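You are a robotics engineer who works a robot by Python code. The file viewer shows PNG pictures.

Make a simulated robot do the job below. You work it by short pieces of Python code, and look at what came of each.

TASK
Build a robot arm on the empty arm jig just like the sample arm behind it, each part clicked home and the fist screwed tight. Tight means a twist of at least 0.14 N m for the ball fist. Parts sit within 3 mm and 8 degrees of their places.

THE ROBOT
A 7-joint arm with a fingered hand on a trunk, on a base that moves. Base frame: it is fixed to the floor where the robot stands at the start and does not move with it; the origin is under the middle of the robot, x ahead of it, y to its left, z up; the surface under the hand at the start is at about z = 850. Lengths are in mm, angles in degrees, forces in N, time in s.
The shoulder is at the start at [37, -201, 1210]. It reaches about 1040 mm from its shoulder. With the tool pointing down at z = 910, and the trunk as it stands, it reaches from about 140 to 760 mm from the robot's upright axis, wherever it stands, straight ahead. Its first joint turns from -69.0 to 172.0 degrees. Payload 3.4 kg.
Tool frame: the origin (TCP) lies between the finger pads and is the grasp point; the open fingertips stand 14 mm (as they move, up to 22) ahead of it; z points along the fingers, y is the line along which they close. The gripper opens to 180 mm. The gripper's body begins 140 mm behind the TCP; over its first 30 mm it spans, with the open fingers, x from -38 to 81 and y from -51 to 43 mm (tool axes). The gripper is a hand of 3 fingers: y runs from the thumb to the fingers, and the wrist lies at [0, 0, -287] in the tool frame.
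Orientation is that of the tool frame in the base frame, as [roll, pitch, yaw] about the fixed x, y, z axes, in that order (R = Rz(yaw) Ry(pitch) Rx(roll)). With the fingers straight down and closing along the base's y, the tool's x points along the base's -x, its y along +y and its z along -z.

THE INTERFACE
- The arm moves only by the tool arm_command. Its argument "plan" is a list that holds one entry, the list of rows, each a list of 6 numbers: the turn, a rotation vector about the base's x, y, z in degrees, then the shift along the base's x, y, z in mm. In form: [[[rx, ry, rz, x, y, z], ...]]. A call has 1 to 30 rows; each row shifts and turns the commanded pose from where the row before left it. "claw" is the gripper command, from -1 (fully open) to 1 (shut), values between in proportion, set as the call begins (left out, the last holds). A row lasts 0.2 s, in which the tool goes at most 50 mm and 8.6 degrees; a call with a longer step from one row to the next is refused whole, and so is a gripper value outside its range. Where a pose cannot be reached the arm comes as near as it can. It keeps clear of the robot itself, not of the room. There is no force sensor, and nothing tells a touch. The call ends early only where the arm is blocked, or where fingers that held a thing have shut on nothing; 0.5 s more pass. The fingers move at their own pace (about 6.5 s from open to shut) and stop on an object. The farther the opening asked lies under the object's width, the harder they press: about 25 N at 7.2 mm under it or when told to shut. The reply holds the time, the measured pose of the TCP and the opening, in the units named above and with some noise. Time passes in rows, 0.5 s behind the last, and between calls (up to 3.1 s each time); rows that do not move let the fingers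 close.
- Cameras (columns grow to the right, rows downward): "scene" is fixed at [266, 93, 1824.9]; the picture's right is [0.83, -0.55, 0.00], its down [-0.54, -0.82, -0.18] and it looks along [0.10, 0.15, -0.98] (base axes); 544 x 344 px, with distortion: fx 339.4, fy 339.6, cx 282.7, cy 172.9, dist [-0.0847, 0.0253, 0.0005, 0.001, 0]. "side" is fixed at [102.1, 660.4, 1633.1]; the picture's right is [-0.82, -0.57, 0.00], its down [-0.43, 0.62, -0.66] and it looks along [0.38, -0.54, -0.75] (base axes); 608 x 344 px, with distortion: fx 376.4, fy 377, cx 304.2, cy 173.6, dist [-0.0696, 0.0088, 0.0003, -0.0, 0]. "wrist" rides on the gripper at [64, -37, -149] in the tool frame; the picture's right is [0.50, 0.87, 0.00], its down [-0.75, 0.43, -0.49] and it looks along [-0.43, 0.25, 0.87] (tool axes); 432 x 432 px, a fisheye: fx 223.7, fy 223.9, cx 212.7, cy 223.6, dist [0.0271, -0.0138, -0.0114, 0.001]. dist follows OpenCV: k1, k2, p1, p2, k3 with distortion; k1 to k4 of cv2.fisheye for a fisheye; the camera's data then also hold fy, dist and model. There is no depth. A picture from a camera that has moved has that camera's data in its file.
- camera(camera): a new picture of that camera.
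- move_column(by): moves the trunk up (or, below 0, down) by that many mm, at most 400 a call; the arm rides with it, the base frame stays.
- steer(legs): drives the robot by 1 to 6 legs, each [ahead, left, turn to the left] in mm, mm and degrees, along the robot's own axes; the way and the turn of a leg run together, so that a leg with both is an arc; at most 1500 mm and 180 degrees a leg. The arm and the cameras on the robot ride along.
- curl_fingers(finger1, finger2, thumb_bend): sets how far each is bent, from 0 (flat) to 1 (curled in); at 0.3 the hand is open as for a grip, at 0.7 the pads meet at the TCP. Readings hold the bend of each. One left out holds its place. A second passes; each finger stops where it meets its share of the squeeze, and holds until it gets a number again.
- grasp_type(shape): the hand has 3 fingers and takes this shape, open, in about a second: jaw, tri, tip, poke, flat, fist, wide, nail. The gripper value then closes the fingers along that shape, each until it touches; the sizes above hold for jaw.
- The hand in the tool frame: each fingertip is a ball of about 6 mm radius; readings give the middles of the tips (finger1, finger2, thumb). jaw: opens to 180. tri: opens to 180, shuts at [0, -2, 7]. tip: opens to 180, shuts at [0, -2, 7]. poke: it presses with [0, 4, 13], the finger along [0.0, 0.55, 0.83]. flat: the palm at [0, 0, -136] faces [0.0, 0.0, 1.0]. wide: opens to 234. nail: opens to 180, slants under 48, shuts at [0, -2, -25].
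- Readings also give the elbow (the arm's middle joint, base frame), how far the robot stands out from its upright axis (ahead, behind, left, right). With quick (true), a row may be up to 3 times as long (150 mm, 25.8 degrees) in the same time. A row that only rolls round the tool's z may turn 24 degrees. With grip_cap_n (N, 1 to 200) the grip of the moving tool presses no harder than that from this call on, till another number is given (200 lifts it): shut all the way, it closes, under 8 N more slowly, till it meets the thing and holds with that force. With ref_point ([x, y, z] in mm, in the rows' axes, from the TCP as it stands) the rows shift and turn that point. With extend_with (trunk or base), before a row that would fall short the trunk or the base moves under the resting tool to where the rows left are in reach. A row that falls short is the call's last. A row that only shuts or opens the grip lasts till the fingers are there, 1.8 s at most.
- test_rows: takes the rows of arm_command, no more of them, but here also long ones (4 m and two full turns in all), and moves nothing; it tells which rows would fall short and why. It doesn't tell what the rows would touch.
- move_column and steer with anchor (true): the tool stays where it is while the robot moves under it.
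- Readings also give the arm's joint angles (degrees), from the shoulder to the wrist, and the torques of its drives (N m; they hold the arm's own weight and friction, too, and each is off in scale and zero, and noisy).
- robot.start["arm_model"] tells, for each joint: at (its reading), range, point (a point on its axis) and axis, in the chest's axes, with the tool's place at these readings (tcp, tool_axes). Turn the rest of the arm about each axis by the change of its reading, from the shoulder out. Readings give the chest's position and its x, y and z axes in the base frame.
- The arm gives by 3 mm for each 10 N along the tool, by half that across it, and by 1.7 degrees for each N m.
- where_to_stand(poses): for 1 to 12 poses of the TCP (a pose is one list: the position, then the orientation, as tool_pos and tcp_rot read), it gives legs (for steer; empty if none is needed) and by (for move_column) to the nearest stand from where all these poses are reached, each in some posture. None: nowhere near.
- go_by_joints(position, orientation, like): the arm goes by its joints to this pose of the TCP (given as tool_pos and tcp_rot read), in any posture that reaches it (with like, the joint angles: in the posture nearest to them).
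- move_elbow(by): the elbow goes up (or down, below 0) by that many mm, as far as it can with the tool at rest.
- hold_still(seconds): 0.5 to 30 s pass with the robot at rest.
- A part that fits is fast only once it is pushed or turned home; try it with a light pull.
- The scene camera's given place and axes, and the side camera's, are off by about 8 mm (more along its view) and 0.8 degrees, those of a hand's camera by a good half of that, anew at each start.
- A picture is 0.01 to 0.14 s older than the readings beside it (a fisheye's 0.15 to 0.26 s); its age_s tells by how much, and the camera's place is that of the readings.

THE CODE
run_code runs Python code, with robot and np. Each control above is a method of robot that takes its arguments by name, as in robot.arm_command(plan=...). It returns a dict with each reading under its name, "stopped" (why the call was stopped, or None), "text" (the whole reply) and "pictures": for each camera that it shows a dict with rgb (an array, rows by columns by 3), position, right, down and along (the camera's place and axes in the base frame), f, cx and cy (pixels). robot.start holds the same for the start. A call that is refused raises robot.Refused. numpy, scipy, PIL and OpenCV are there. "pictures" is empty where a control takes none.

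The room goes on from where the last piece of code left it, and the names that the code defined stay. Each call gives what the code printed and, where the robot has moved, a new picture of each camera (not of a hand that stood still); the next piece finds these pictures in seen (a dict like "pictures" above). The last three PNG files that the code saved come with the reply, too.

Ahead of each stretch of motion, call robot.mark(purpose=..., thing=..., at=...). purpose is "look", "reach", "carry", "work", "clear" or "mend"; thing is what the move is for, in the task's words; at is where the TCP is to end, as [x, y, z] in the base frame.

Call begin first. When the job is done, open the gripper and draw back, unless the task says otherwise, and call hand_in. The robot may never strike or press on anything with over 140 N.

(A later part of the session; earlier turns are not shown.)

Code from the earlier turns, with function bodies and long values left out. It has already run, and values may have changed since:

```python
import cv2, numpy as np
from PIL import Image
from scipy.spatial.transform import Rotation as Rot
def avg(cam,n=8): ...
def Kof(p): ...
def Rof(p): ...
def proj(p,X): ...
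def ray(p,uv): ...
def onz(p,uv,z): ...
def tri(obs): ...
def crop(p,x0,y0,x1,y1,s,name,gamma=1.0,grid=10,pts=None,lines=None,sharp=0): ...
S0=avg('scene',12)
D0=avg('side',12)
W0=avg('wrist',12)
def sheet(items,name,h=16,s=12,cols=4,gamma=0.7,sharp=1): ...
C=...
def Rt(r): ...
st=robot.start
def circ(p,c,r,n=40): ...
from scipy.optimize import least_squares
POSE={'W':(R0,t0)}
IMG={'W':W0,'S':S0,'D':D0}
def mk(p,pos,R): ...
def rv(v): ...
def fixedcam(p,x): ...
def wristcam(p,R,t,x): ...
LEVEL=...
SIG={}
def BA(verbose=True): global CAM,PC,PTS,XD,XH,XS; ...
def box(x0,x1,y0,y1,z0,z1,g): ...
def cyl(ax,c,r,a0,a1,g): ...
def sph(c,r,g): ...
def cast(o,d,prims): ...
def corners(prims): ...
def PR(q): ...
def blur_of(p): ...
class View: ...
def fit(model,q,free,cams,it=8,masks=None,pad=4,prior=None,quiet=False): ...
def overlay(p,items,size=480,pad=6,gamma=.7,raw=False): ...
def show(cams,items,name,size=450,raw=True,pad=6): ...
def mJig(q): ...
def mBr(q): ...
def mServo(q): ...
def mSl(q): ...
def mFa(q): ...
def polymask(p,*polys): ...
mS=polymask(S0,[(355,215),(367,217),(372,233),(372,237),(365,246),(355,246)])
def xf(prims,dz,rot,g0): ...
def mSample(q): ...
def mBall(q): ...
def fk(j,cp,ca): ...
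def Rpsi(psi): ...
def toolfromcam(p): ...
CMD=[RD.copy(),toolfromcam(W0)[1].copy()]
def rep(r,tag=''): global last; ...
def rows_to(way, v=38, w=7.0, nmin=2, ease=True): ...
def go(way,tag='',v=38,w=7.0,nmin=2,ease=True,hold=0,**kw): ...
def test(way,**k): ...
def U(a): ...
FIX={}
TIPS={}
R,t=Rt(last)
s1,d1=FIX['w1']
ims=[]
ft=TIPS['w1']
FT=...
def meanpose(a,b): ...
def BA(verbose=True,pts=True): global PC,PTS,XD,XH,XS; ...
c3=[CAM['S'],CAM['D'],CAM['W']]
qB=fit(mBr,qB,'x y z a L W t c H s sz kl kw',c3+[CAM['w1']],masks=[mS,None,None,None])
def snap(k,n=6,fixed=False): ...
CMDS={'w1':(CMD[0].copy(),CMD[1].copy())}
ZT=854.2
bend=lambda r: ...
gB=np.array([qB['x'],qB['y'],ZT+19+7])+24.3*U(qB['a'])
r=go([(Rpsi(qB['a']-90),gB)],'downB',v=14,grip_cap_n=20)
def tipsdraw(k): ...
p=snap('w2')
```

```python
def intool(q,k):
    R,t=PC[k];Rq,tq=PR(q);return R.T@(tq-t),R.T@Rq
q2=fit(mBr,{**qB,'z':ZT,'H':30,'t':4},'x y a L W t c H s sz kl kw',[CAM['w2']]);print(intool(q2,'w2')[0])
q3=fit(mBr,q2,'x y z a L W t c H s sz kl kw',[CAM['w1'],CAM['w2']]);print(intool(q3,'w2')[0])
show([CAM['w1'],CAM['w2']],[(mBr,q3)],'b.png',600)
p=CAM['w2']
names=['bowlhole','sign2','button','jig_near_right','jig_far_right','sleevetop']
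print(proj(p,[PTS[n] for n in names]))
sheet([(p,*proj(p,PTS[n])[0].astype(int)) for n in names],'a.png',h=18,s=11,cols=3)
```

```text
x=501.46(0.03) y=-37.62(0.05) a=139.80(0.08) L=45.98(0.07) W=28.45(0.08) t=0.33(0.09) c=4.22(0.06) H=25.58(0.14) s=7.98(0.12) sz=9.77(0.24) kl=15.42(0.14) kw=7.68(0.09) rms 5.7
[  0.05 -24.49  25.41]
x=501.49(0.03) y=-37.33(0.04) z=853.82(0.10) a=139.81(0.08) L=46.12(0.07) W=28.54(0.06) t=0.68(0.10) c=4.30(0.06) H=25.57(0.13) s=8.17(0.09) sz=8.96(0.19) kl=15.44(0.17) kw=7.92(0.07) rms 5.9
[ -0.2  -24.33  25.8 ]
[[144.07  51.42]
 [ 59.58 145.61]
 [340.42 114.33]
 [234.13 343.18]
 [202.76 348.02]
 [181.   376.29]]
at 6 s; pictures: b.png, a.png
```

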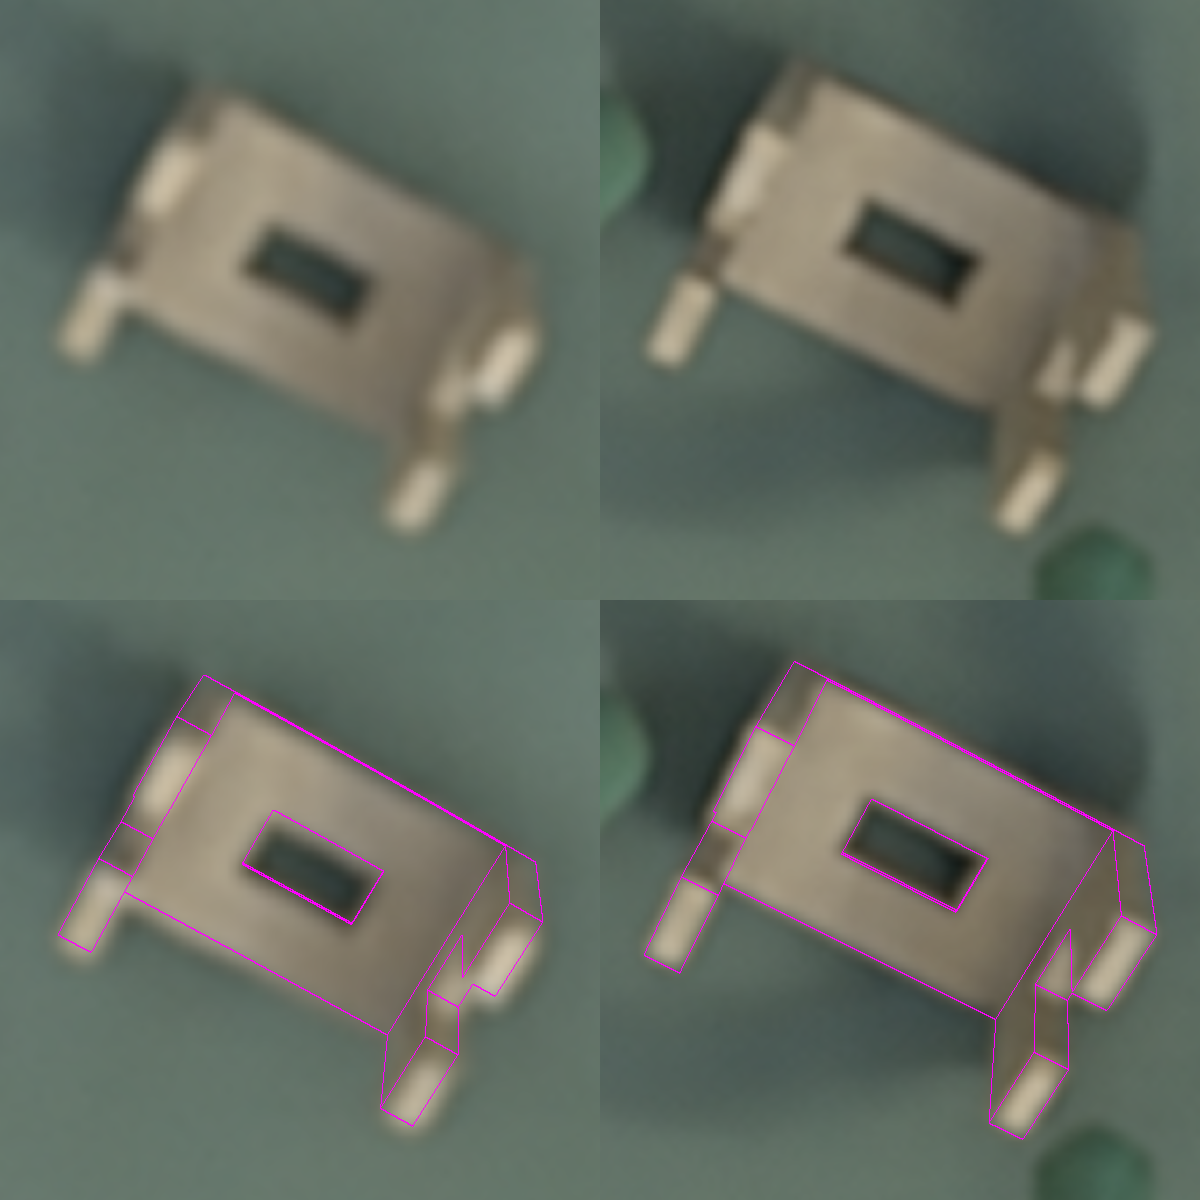

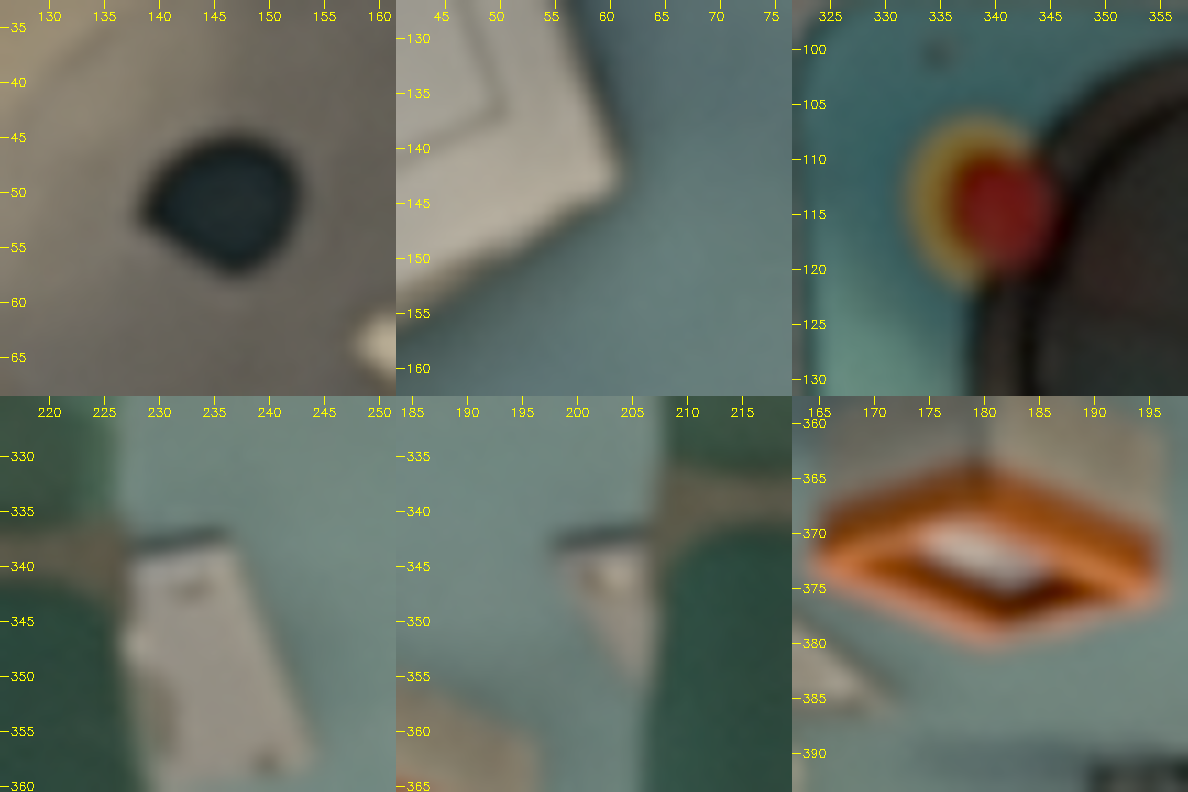

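```python
for n,uv in dict(bowlhole=(145.9,51.0),sign2=(61.8,143.8),button=(340.8,114.3),jig_near_right=(232.8,342.1),jig_far_right=(202.6,346.4),jig_near_left=(239.6,357.9),sleevetop=(180.3,374.2)).items(): C[n]['w2']=uv
qB.update(L=46,W=28.3,c=4.2,s=8.1,kl=15.4,kw=7.7,t=4,H=29.3,sz=13,z=852)
def addmodelpts(name,model,q,k,pts,mask=None,free='x y z a',sig=.25):
    qq=fit(model,q,free,[CAM[k]],masks=[mask],it=6);R,t=PR(qq)
    for i,P_ in enumerate(pts):
        C.setdefault(f'{name}{i}',{})[k]=tuple(proj(CAM[k],R@np.array(P_,float)+t)[0]);SIG[f'{name}{i}']=sig
    return qq
bp=[(0,0,4),(21,9,29.3),(21,-9,29.3),(-21,9,29.3),(-21,-9,29.3)]
for k in('S','D','W','w1','w2'): addmodelpts('br',mBr,qB,k,bp,mS if k=='S' else None,'x y z a' if k[0]=='w' else 'x y a',.4)
ft=TIPS['w2'];FT+=[('w2','w2',ft[0],(240.0,201.0)),('w2','w2',ft[1],(215.7,237.8))]
BA()
print(PTS['br0']-[0,0,4],PC['w2'][0].T@(PTS['br0']-[0,0,4]-PC['w2'][1]))
```

```text
x=502.24(0.11) y=-37.60(0.11) a=140.41(0.44) rms 4.3
x=502.58(0.18) y=-39.70(0.16) a=139.83(0.42) rms 3.8
x=502.69(0.13) y=-37.97(0.15) a=140.64(0.37) rms 3.5
x=501.45(0.06) y=-36.68(0.08) z=852.23(0.28) a=139.32(0.14) rms 5.7
x=501.43(0.03) y=-37.69(0.05) z=850.84(0.11) a=139.59(0.08) rms 5.7
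S {'jig_far_right': (0.2, 0.7)} rms 0.21
D {} rms 0.16
W {'yeltop': (-0.1, -0.7)} rms 0.22
w1 {} rms 0.17
w2 {'jig_near_left': (0.7, -0.0)} rms 0.24
ft w1 w1 [ 0.6 -0. ]; ft S w1 [ 0.9 -0.3]; ft D w1 [1.  0.1]; ft D w1 [0.6 0.1]; 
S [ 7.19  1.15 -6.06  0.11 -0.39 -0.41] D [ 7.57 -0.77  0.7   0.32 -0.55  0.05] 
H [ 4.27 -7.02 -2.17 -0.37  0.22 -0.24] [0.52 0.53 0.49 0.14 0.15 0.13]
pose W [-0.25 -0.1  -0.33  0.03  0.02 -0.11] [ 394.35   94.6  1162.27]
pose w1 [ 0.09 -0.21 -0.59 -0.01  0.03 -0.02] [481.6  -21.74 955.05]
pose w2 [-0.07  0.31  1.21  0.   -0.05  0.19] [482.9  -21.38 880.91]
jig_far_right [541.04 203.06 856.68] [0.9 1.  1.2]
jig_near_right [493.5  198.01 856.94] [0.8 1.  1.2]
jig_near_left [487.86 257.58 856.41] [0.9 1.1 1.3]
jig_far_left [535.19 262.58 856.61] [1.1 1.1 1.3]
ball [606.18 -25.96 872.77] [1.3 1.  2.1]
sball [ 680.77  356.86 1034.36] [1.5 1.4 1.5]
stud [421.65 473.65 909.18] [2.7 2.3 5.3]
redtop [602.72 449.05 893.57] [1.6 1.6 1.6]
bluetop [418.39 413.32 894.12] [1.3 1.4 1.5]
yeltop [445.08 329.   894.73] [1.2 1.2 1.5]
sleevetop [590.88 260.03 878.95] [1.2 1.4 1.6]
s_scr_nl [654.94 383.38 856.76] [1.6 1.6 1.3]
s_scr_nr [661.11 324.   856.74] [1.5 1.5 1.3]
button [ 92.16 -50.13 410.82] [2.4 2.  4.2]
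nut [ 484.84 -232.01  865.69] [1.2 2.5 4.2]
sign1 [542.27 560.85 855.13] [2.1 2.2 2.3]
bowl [ 512.25 -158.94  882.86] [1.9 2.2 4. ]
bowlhole [ 511.66 -158.44  855.93] [0.9 1.1 2. ]
gear [482.53 556.23 868.69] [1.9 2.1 2.6]
mat1 [504.27 532.36 856.27] [1.6 1.9 1.8]
mat2 [464.95 529.16 855.45] [1.6 1.8 1.8]
sign2 [ 606.65 -108.2   855.32] [1.6 0.9 2.3]
br0 [501.3  -37.76 857.46] [0.7 0.7 1.5]
br1 [479.59 -31.14 882.79] [0.6 0.7 1.3]
br2 [491.17 -17.43 882.56] [0.6 0.7 1.3]
br3 [511.37 -58.09 882.83] [0.7 0.7 1.5]
br4 [523.03 -44.38 882.5 ] [0.7 0.7 1.4]
[501.3  -37.76 853.46] [  0.54 -24.7   27.38]
at 6 s; pictures: none, as the robot has not moved
```

```python
ZT=852.8
r=robot.curl_fingers(finger1=0.687,finger2=0.687,thumb_bend=0.56);rep(r,'gripB')
p=snap('w3')
crop(p,110,130,290,310,6,'a.png',0.8,grid=20,lines=tipsdraw('w3'),sharp=1)
```

```text
gripB t 8.0 stop None pos [483.2 -21.6 880.4] d [ 0.2 -0.2  0.2] drot [ 0.05  0.22 -0.13]
   gap 27.5 bend [0.68, 0.68, 0.56] tips [[9.1, 4.8, 6.6], [-8.9, 3.3, 6.5], [-0.1, -36.5, 7.3]] 
   j [99.3, 28.4, -103.8, 98.7, -86.4, 78.5, 109.8] tq [20.43, 2.23, 9.67, 1.49, 0.63, 0.16, 0.26]
w3 tool [483.2  -21.21 880.21] cam d [ 0.24  0.6  -0.18] [-0.01  0.31 -0.21]
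at 8 s; pictures: scene, wrist, side, a.png
```

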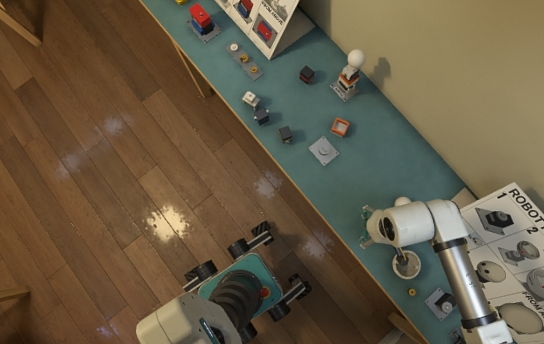

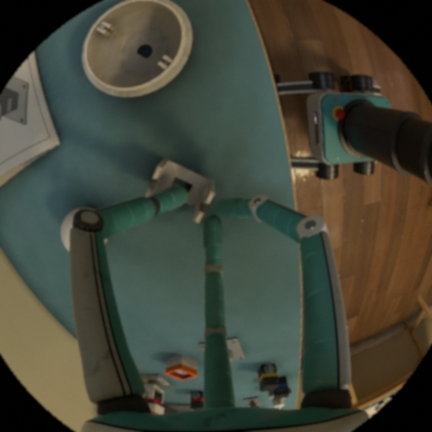

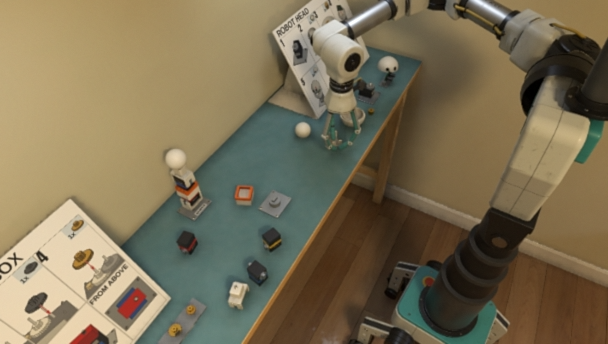

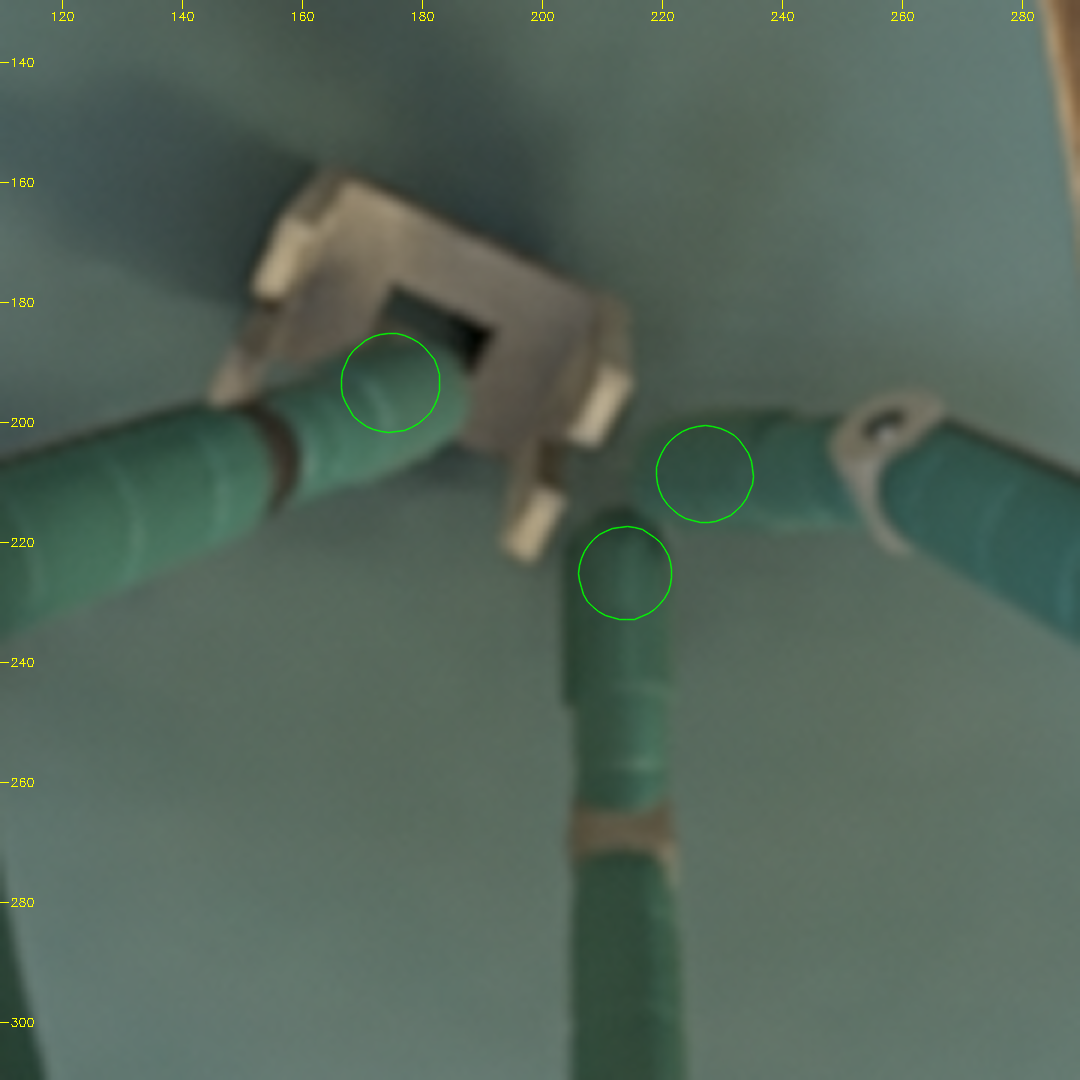

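```python
print(last['text'])
s3,d3=avg('scene',8),avg('side',8);s3=fixedcam(s3,XS);d3=fixedcam(d3,XD)
PC['w3']=PC['w2'];CAM['w3']=wristcam(IMG['w3'],*PC['w3'],XH);p=CAM['w3']
T3=[PC['w3'][0]@T+PC['w3'][1] for T in TIPS['w3']]
crop(d3,310,95,380,165,14,'a.png',0.7,sharp=1,lines=[circ(d3,T,6) for T in T3])
m=polymask(p,[(105,207),(148,196),(165,190),(178,184),(188,190),(188,203),(160,218),(110,240)],[(216,200),(250,195),(250,220),(225,222),(225,260),(203,260),(204,220)])
q4=fit(mBr,{**qB,'x':507,'y':-42,'z':853.4,'rx':0,'ry':0},'x y z a rx ry',[p],masks=[m],prior=dict(rx=20,ry=20));print(intool(q4,'w3'))
show([p,d3],[(mBr,q4)],'b.png',600)
crop(p,0,100,432,432,3,'c.png',0.7,grid=20,sharp=1)
```

```text
time_s: 8.0
tool_pos: [483.2, -21.6, 880.4]
tcp_rot: [179.8, -0.1, -130.4]
finger_gap: 27.5
shape: fingers
bend: [0.68, 0.68, 0.56]
fingertips: [[9.1, 4.8, 6.6], [-8.9, 3.3, 6.5], [-0.1, -36.5, 7.3]]
joint angles: [99.3, 28.4, -103.8, 98.7, -86.4, 78.5, 109.8]
joint torques: [20.43, 2.23, 9.67, 1.49, 0.63, 0.16, 0.26]
elbow: [391.0, -356.6, 1235.8]
trunk travel left (down, up): [-317.0, 226.0]
robot x, y, heading: [0.6, -1.4, -0.2]
stands out: [595.0, 256.0, 239.0, 435.0]
chest position: [21.1, -3.7, 1210.0]
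chest axes: [[0.9981, 0.0002, -0.0617], [0.0, 1.0, 0.0031], [0.0617, -0.0031, 0.9981]]
x=506.69(0.11) y=-41.91(0.11) z=849.06(0.25) a=139.11(0.26) rx=-7.48(0.35) ry=1.47(0.37) rms 6.4
(array([  0.21, -31.52,  31.76]), array([[-0.01,  0.99, -0.11],
       [ 1.  ,  0.02,  0.07],
       [ 0.07, -0.11, -0.99]]))
at 8 s; pictures: a.png, b.png, c.png
```

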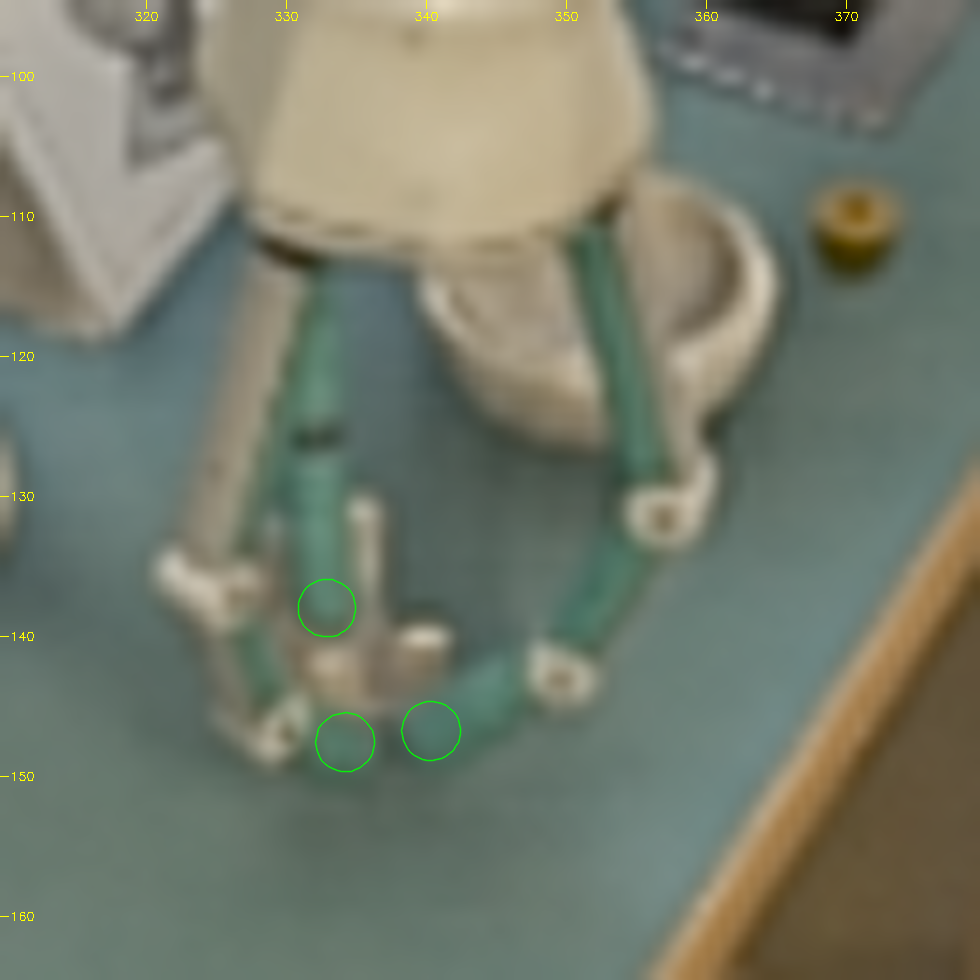

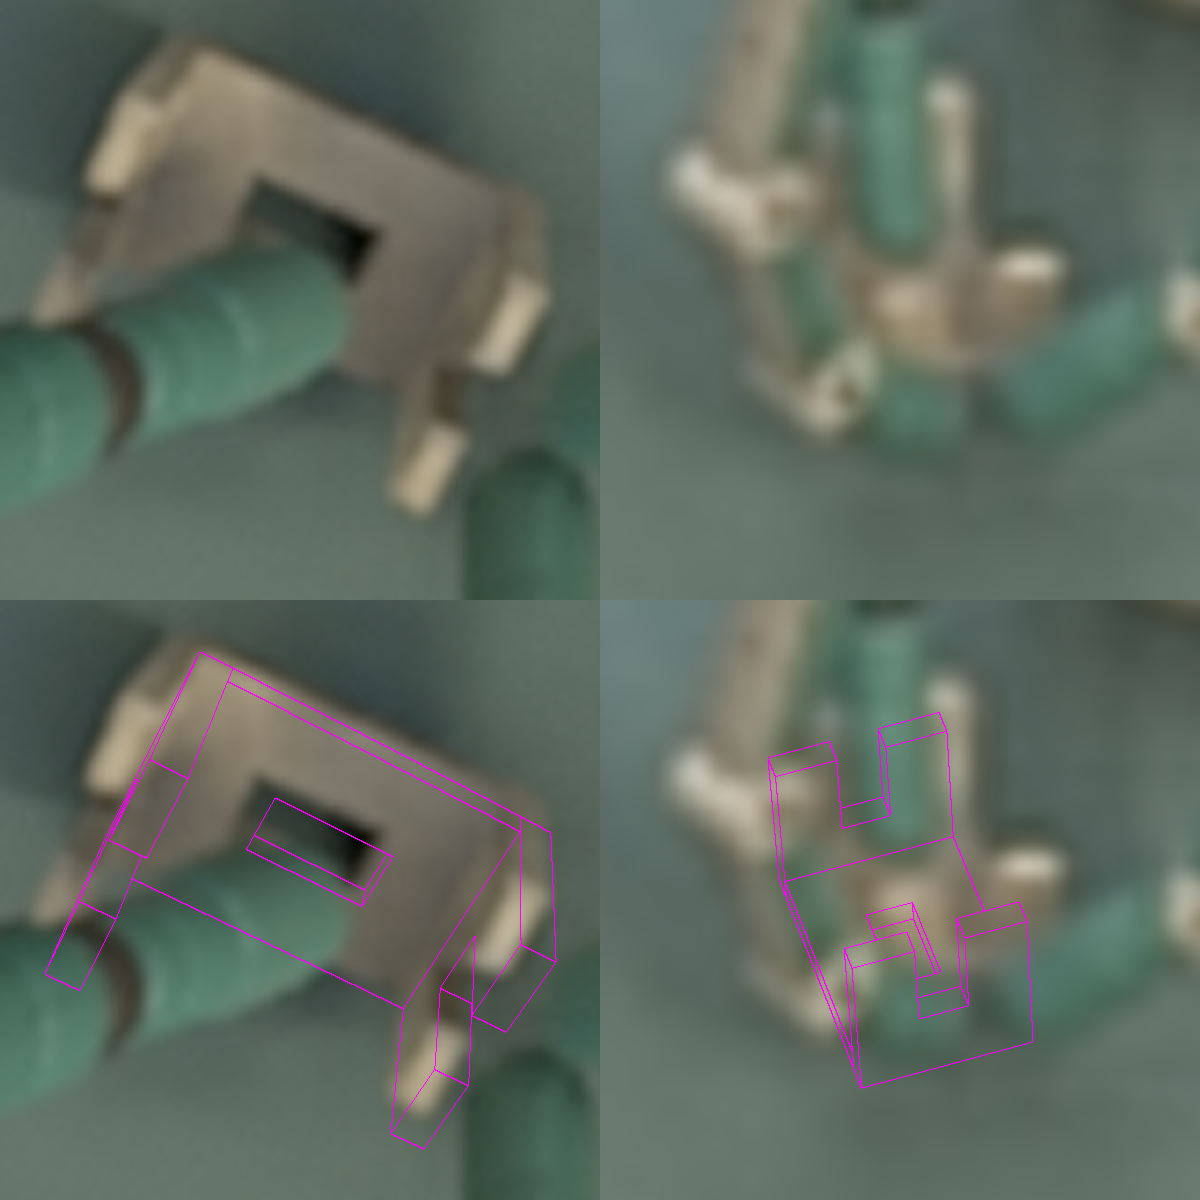

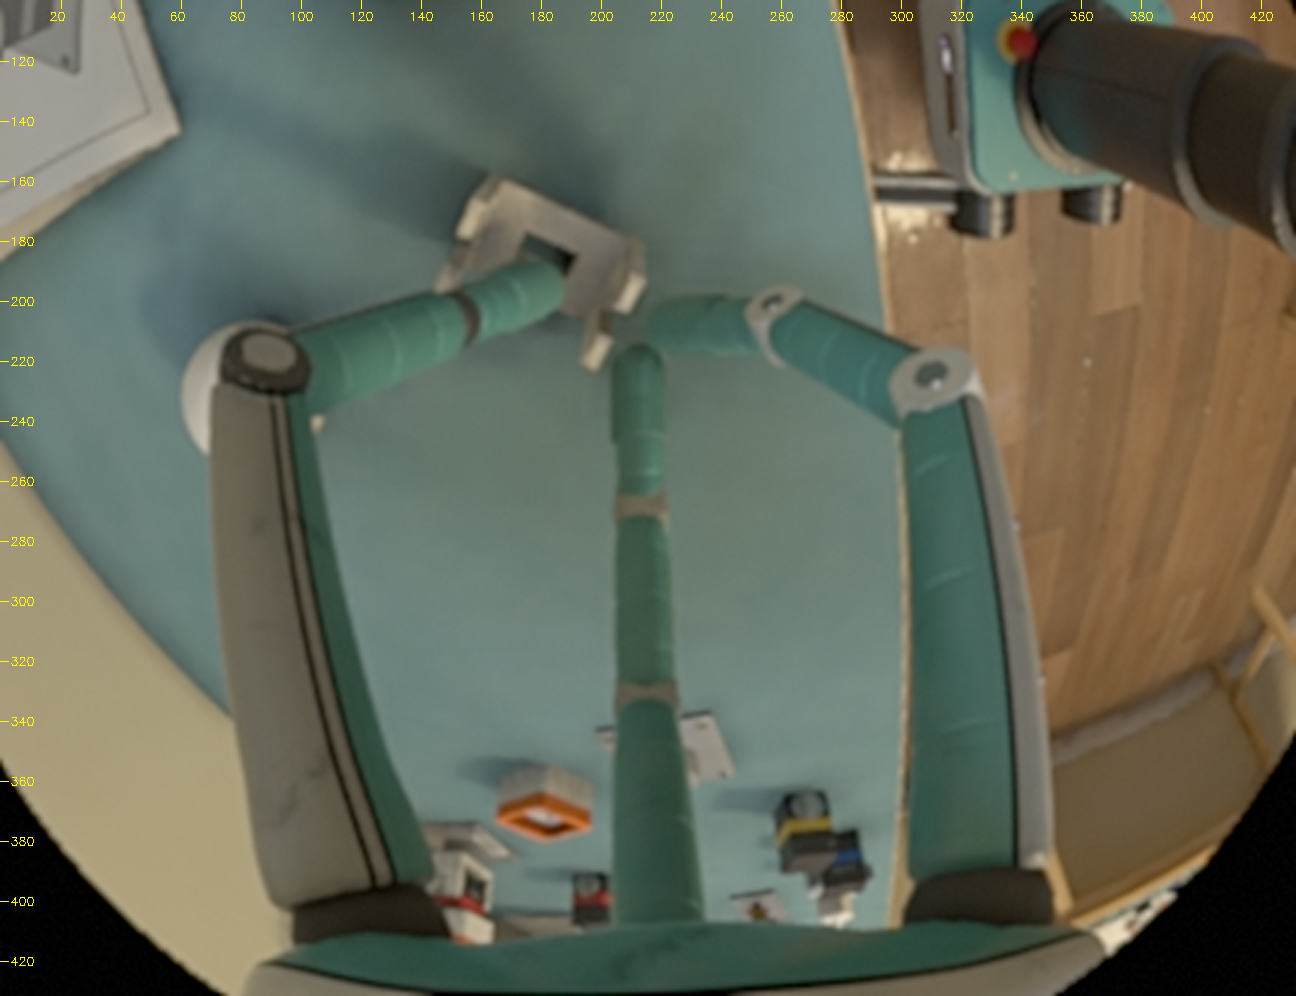

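```python
R3,t3=PC['w3']
for n,a,b in [('f1 distal',(257,201),(349.6,143)),('f1 mid',(309.5,224.5),(357,131.5)),('f1 tip',(224,207.5),(340,147)),('th tip',(179.5,194),(333,137.3)),('prong++',(210.3,197.2),(339.6,140)),('prong-+',(198.5,217),(333.3,141.8)),('prong+-',(156.5,172.5),(335,131))]:
    X,e=tri([(p,a),(d3,b)]);v=R3.T@(X-t3);print(n,X,v,np.hypot(*v[:2]).round(1),e)
q4=fit(mBr,{**qB,'x':507.5,'y':-44,'z':853.4,'rx':0,'ry':0},'x y a',[p],masks=[m]);print(intool(q4,'w3')[0])
q4=fit(mBr,q4,'x y z a rx ry',[p],masks=[m],prior=dict(rx=20,ry=20));print(intool(q4,'w3'))
show([p,d3],[(mBr,q4)],'b.png',600)
p2=avg('wrist',6);print(p2['age_s'])
crop(p2,110,130,290,310,6,'a.png',0.8,grid=20,lines=tipsdraw('w3'),sharp=1)
```

```text
f1 distal [451.36 -36.32 892.41] [ 31.82  14.46 -11.37] 35.0 [array([ 0.8, -0.5]), array([-0.2, -0. ])]
f1 mid [433.94 -41.46 941.02] [ 47.15  24.57 -59.89] 53.2 [array([-1.2,  0.7]), array([0.3, 0. ])]
f1 tip [475.03 -25.66 872.13] [8.33 3.22 8.82] 8.9 [array([ 0.6, -0.3]), array([-0.2, -0.1])]
th tip [508.22 -44.28 876.86] [  1.11 -34.13   3.95] 34.1 [array([-2. ,  1.1]), array([0.5, 0.3])]
prong++ [484.54 -40.14 882.72] [ 13.27 -13.37  -1.81] 18.8 [array([-0.9,  0.5]), array([0.2, 0.1])]
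prong-+ [496.45 -25.02 881.  ] [ -5.97 -12.69  -0.14] 14.0 [array([-0.8,  0.4]), array([0.2, 0.1])]
prong+- [517.33 -65.98 881.94] [ 11.8  -55.1   -1.15] 56.3 [array([ 0.4, -0.2]), array([-0.1, -0.1])]
x=506.61(0.04) y=-45.92(0.04) a=142.21(0.13) rms 5.9
[  3.33 -34.03  27.42]
x=506.93(0.10) y=-46.15(0.10) z=853.52(0.15) a=141.64(0.13) rx=-0.08(0.23) ry=-1.10(0.25) rms 5.9
(array([  3.3 , -34.42,  27.3 ]), array([[ 0.03,  1.  ,  0.01],
       [ 1.  , -0.03,  0.02],
       [ 0.02,  0.01, -1.  ]]))
0.218
at 8 s; pictures: b.png, a.png
```

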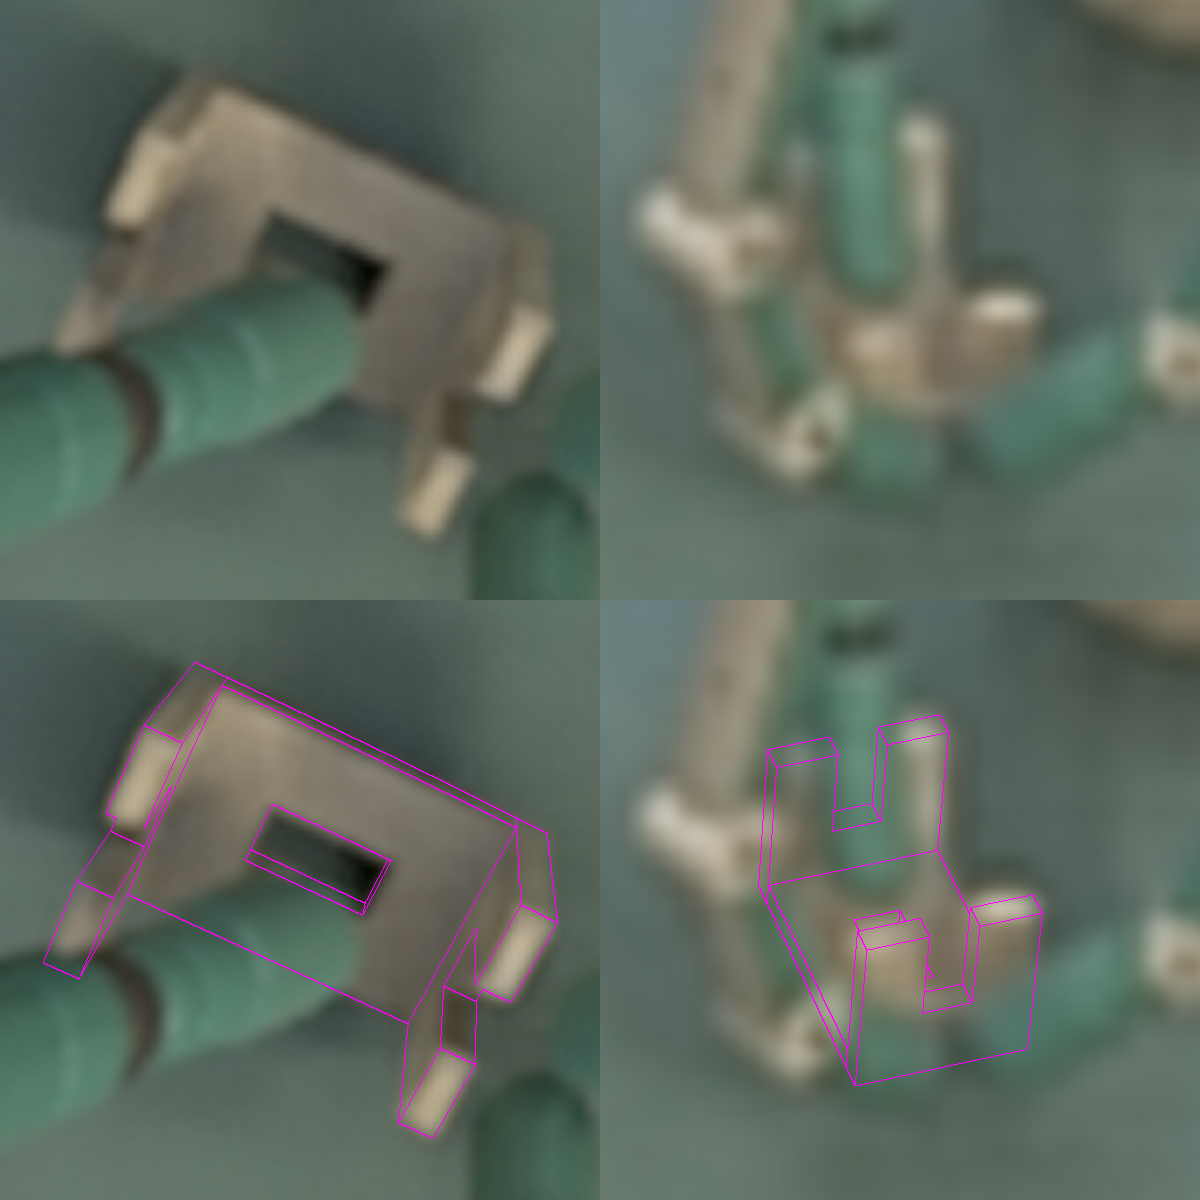

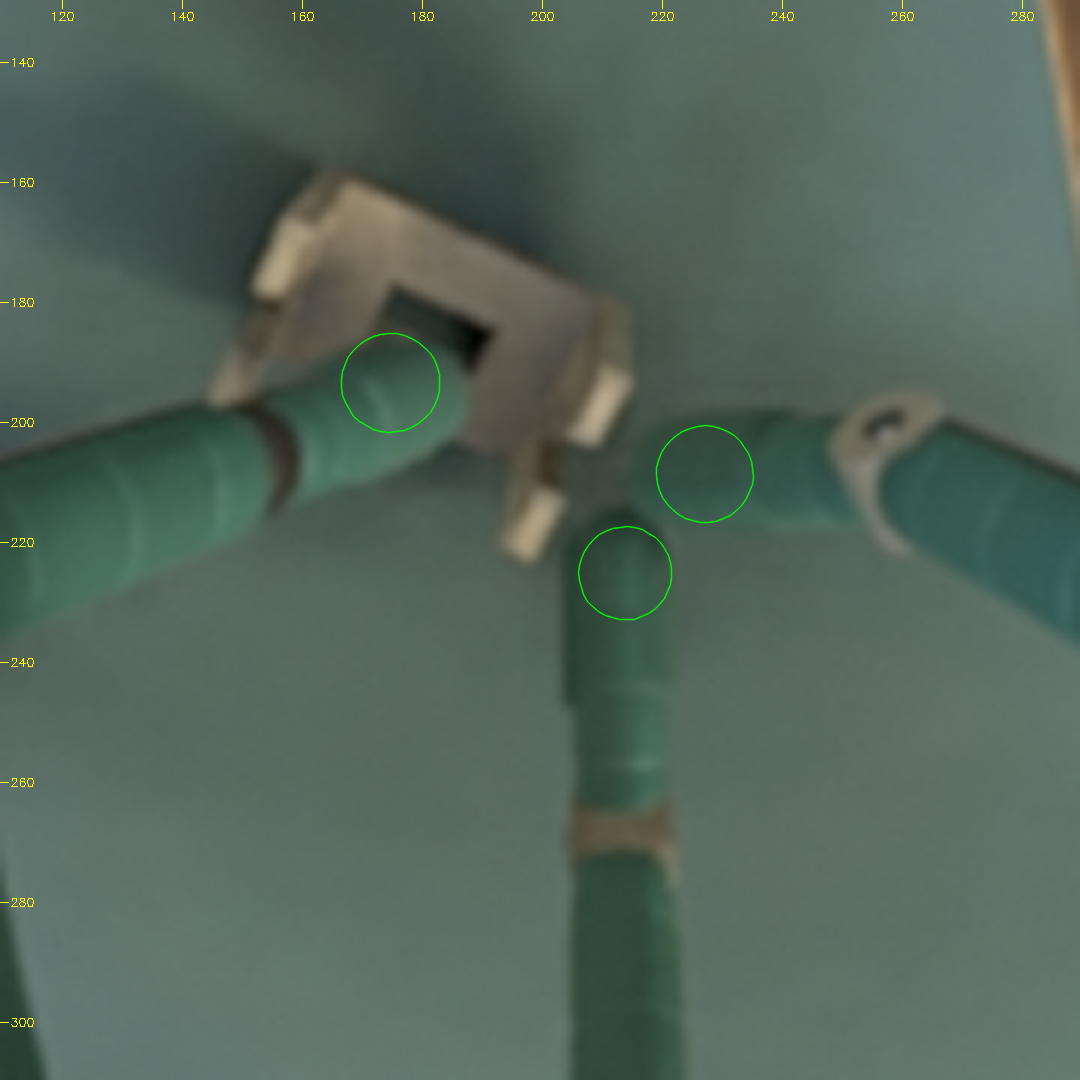

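```python
CMD[1]=PC['w2'][1].copy()
g=np.array([506.9,-46.1,ZT+53])+24.3*U(142)
robot.mark(purpose='mend',thing='lower bracket of the robot arm',at=g.tolist())
r=go([(CMD[0],CMD[1]+[0,0,19]),(Rpsi(52),g)],'up',v=10)
r=robot.curl_fingers(finger1=0.645,finger2=0.645,thumb_bend=0.46);rep(r,'open')
p=snap('w4')
crop(p,110,130,290,310,6,'a.png',0.8,grid=20,lines=tipsdraw('w4'),sharp=1)
q4=fit(mBr,{**q4,'rx':0,'ry':0},'x y z a',[p]);print(intool(q4,'w4')[0])
show([p],[(mBr,q4)],'b.png',600)
```

```text
up t 9.5 stop None pos [487.2 -31.7 904.9] d [-0.6 -0.6 -0.9] drot [-0.02  0.14 -0.1 ]
   gap 28.7 bend [0.68, 0.68, 0.56] tips [[8.8, 4.9, 8.3], [-8.4, 6.0, 7.3], [-0.2, -38.4, 7.1]] 
   j [101.1, 30.0, -102.5, 99.1, -84.9, 80.5, 106.0] tq [19.89, 2.24, 9.37, 1.06, 0.65, 0.26, 0.24]
open t 10.4 stop None pos [487.2 -31.9 904.7] d [-0.6 -0.8 -1.1] drot [-0.02  0.14 -0.1 ]
   gap 56.6 bend [0.64, 0.64, 0.46] tips [[17.0, 10.0, 8.1], [-17.0, 9.5, 7.4], [-0.2, -60.1, 7.1]] 
   j [101.1, 30.0, -102.6, 99.1, -84.9, 80.5, 106.0] tq [20.11, 1.39, 9.39, 1.16, 0.64, 0.16, 0.27]
w4 tool [487.49 -31.49 904.69] cam d [ 0.03  0.06 -1.12] [ 0.01  0.17 -0.05]
x=505.98(0.05) y=-45.30(0.07) z=851.19(0.17) a=141.49(0.10) rms 5.7
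[ -0.62 -23.18  53.45]
at 10 s; pictures: scene, wrist, side, a.png, b.png
```

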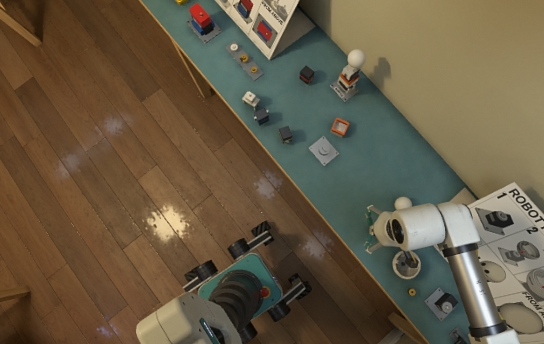

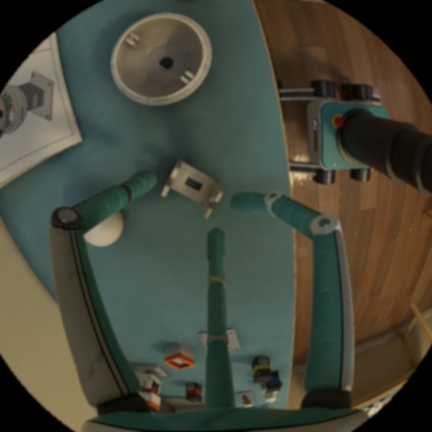

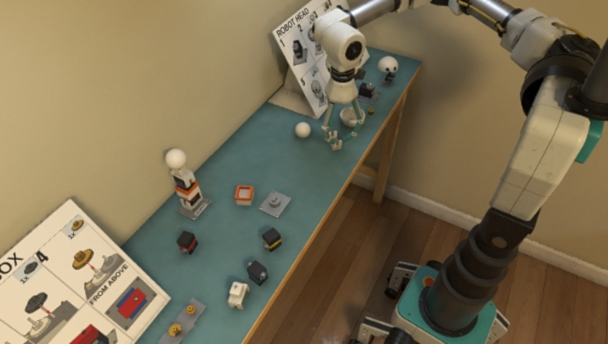

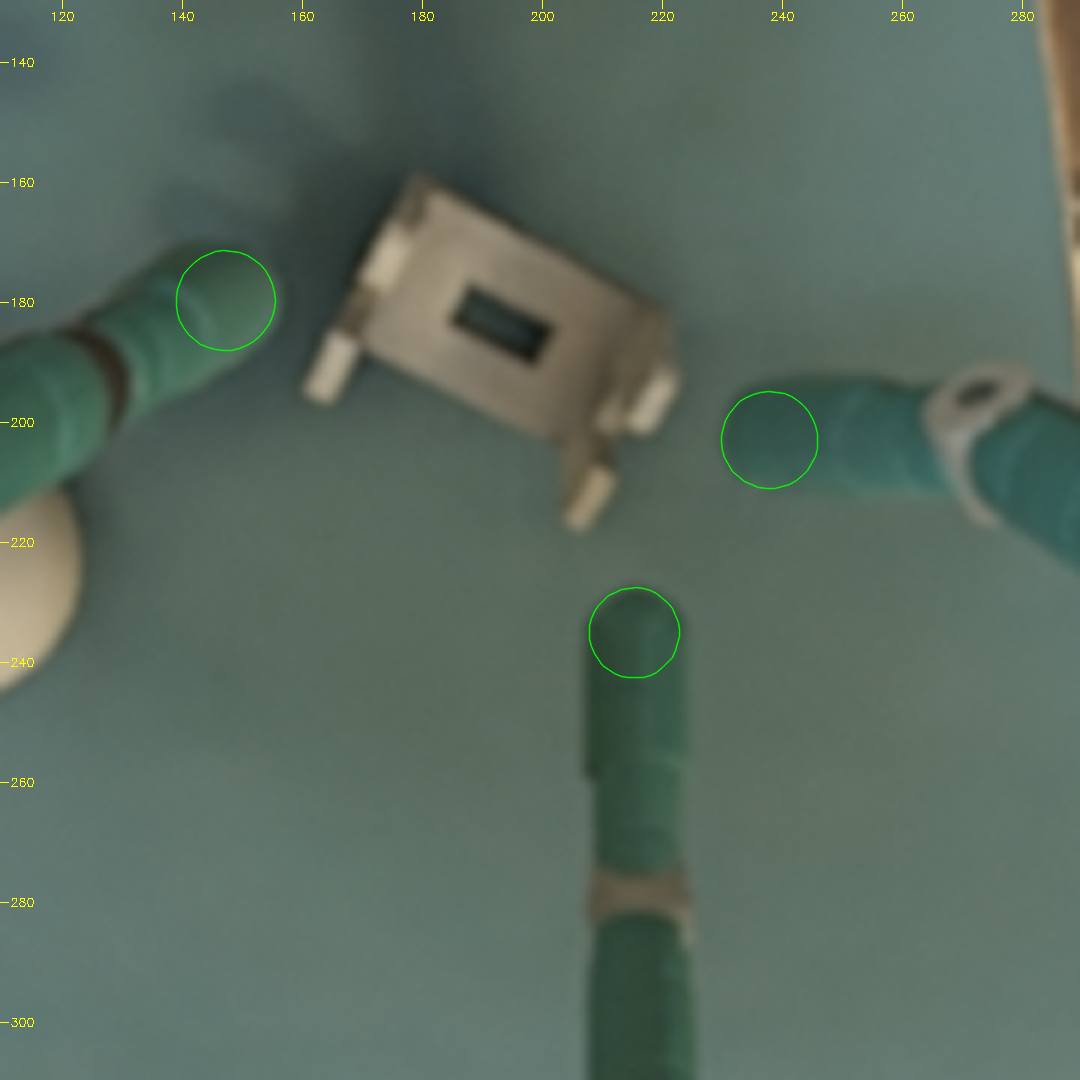

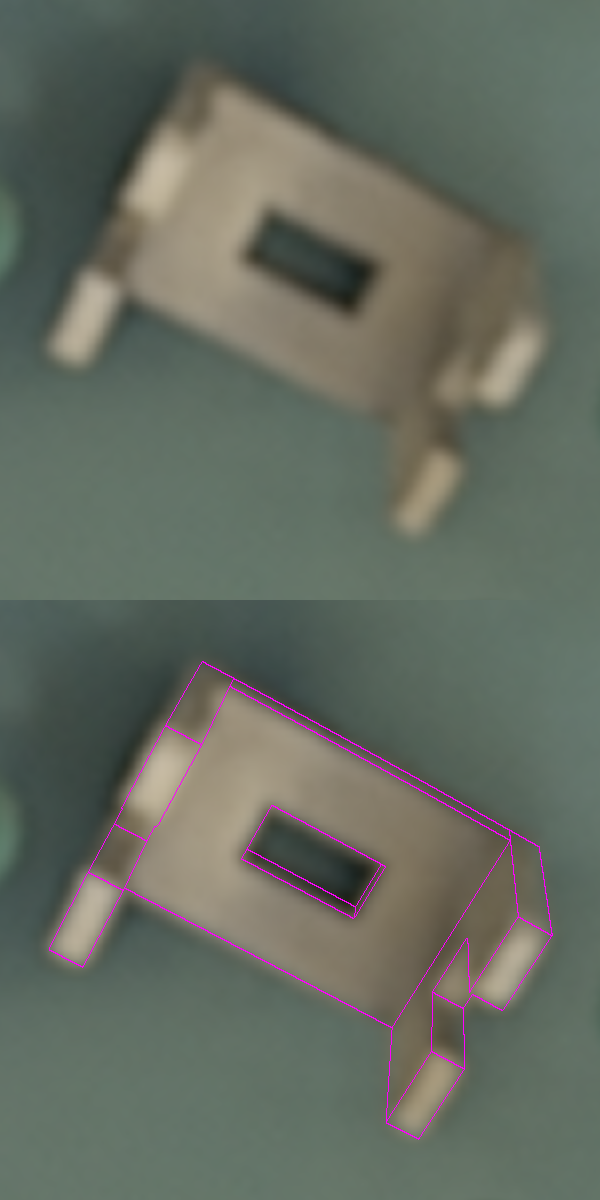

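```python
g=CMD[1]+CMD[0]@np.array([-0.4,1.0,38.0])
robot.mark(purpose='reach',thing='lower bracket of the robot arm',at=g.tolist())
r=go([(Rpsi(51.6),g)],'down',v=10)
p=snap('w5');q5=fit(mBr,q4,'x y z a',[p]);v=intool(q5,'w5')[0];print(v)
if abs(v[0])<1.2 and abs(v[1]+24.3)<1.5 and v[2]<16.5:
    r=robot.curl_fingers(finger1=0.684,finger2=0.684,thumb_bend=0.525);rep(r,'gripB')
    p=snap('w6')
    crop(p,110,130,290,310,6,'a.png',0.8,grid=20,lines=tipsdraw('w6'),sharp=1)
```

```text
down t 12.1 stop None pos [488.  -30.9 866.8] d [ 0.8 -0.7 -1. ] drot [ 0.05  0.22 -0.  ]
   gap 56.6 bend [0.64, 0.64, 0.46] tips [[17.0, 10.0, 8.1], [-17.0, 9.5, 7.4], [-0.2, -60.1, 7.1]] 
   j [97.9, 29.3, -104.0, 98.3, -87.8, 77.9, 106.8] tq [19.91, 1.94, 9.06, 1.29, 0.53, 0.08, 0.26]
w5 tool [487.79 -30.54 866.87] cam d [ 0.37  0.04 -0.87] [-0.04  0.09 -0.04]
x=507.18(0.02) y=-46.06(0.04) z=850.03(0.08) a=141.68(0.06) rms 6.0
[  0.08 -24.87  16.78]
at 12 s; pictures: scene, wrist, side
```

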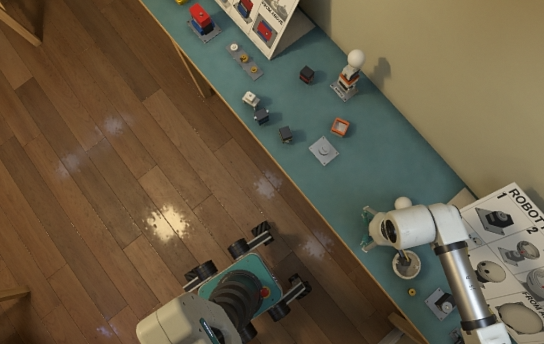

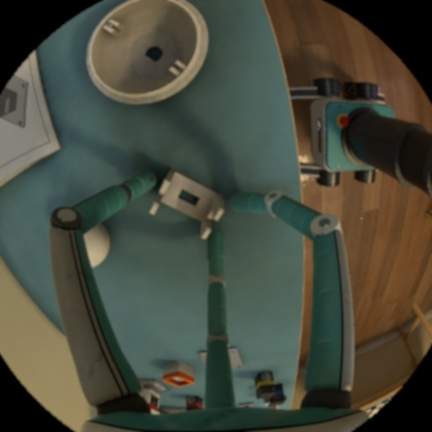

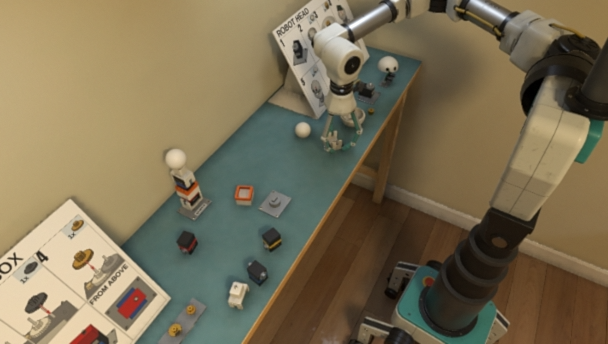

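```python
names=['bowlhole','sign2','button','jig_near_right','jig_far_right','sleevetop']
for k,f in(('w4','a.png'),('w5','b.png')):
    p=CAM[k];print(proj(p,[PTS[n] for n in names]))
    sheet([(p,*proj(p,PTS[n])[0].astype(int)) for n in names],f,h=18,s=11,cols=3)
crop(p,120,140,280,270,8,'c.png',0.7,grid=10,lines=tipsdraw('w5'),sharp=1)
```

```text
[[165.74  63.43]
 [ 82.35 141.85]
 [338.6  121.84]
 [230.16 332.43]
 [200.96 336.41]
 [178.61 363.96]]
[[154.81  53.35]
 [ 60.48 150.18]
 [344.97 122.08]
 [232.81 352.7 ]
 [201.45 356.52]
 [178.09 382.83]]
at 12 s; pictures: a.png, b.png, c.png
```

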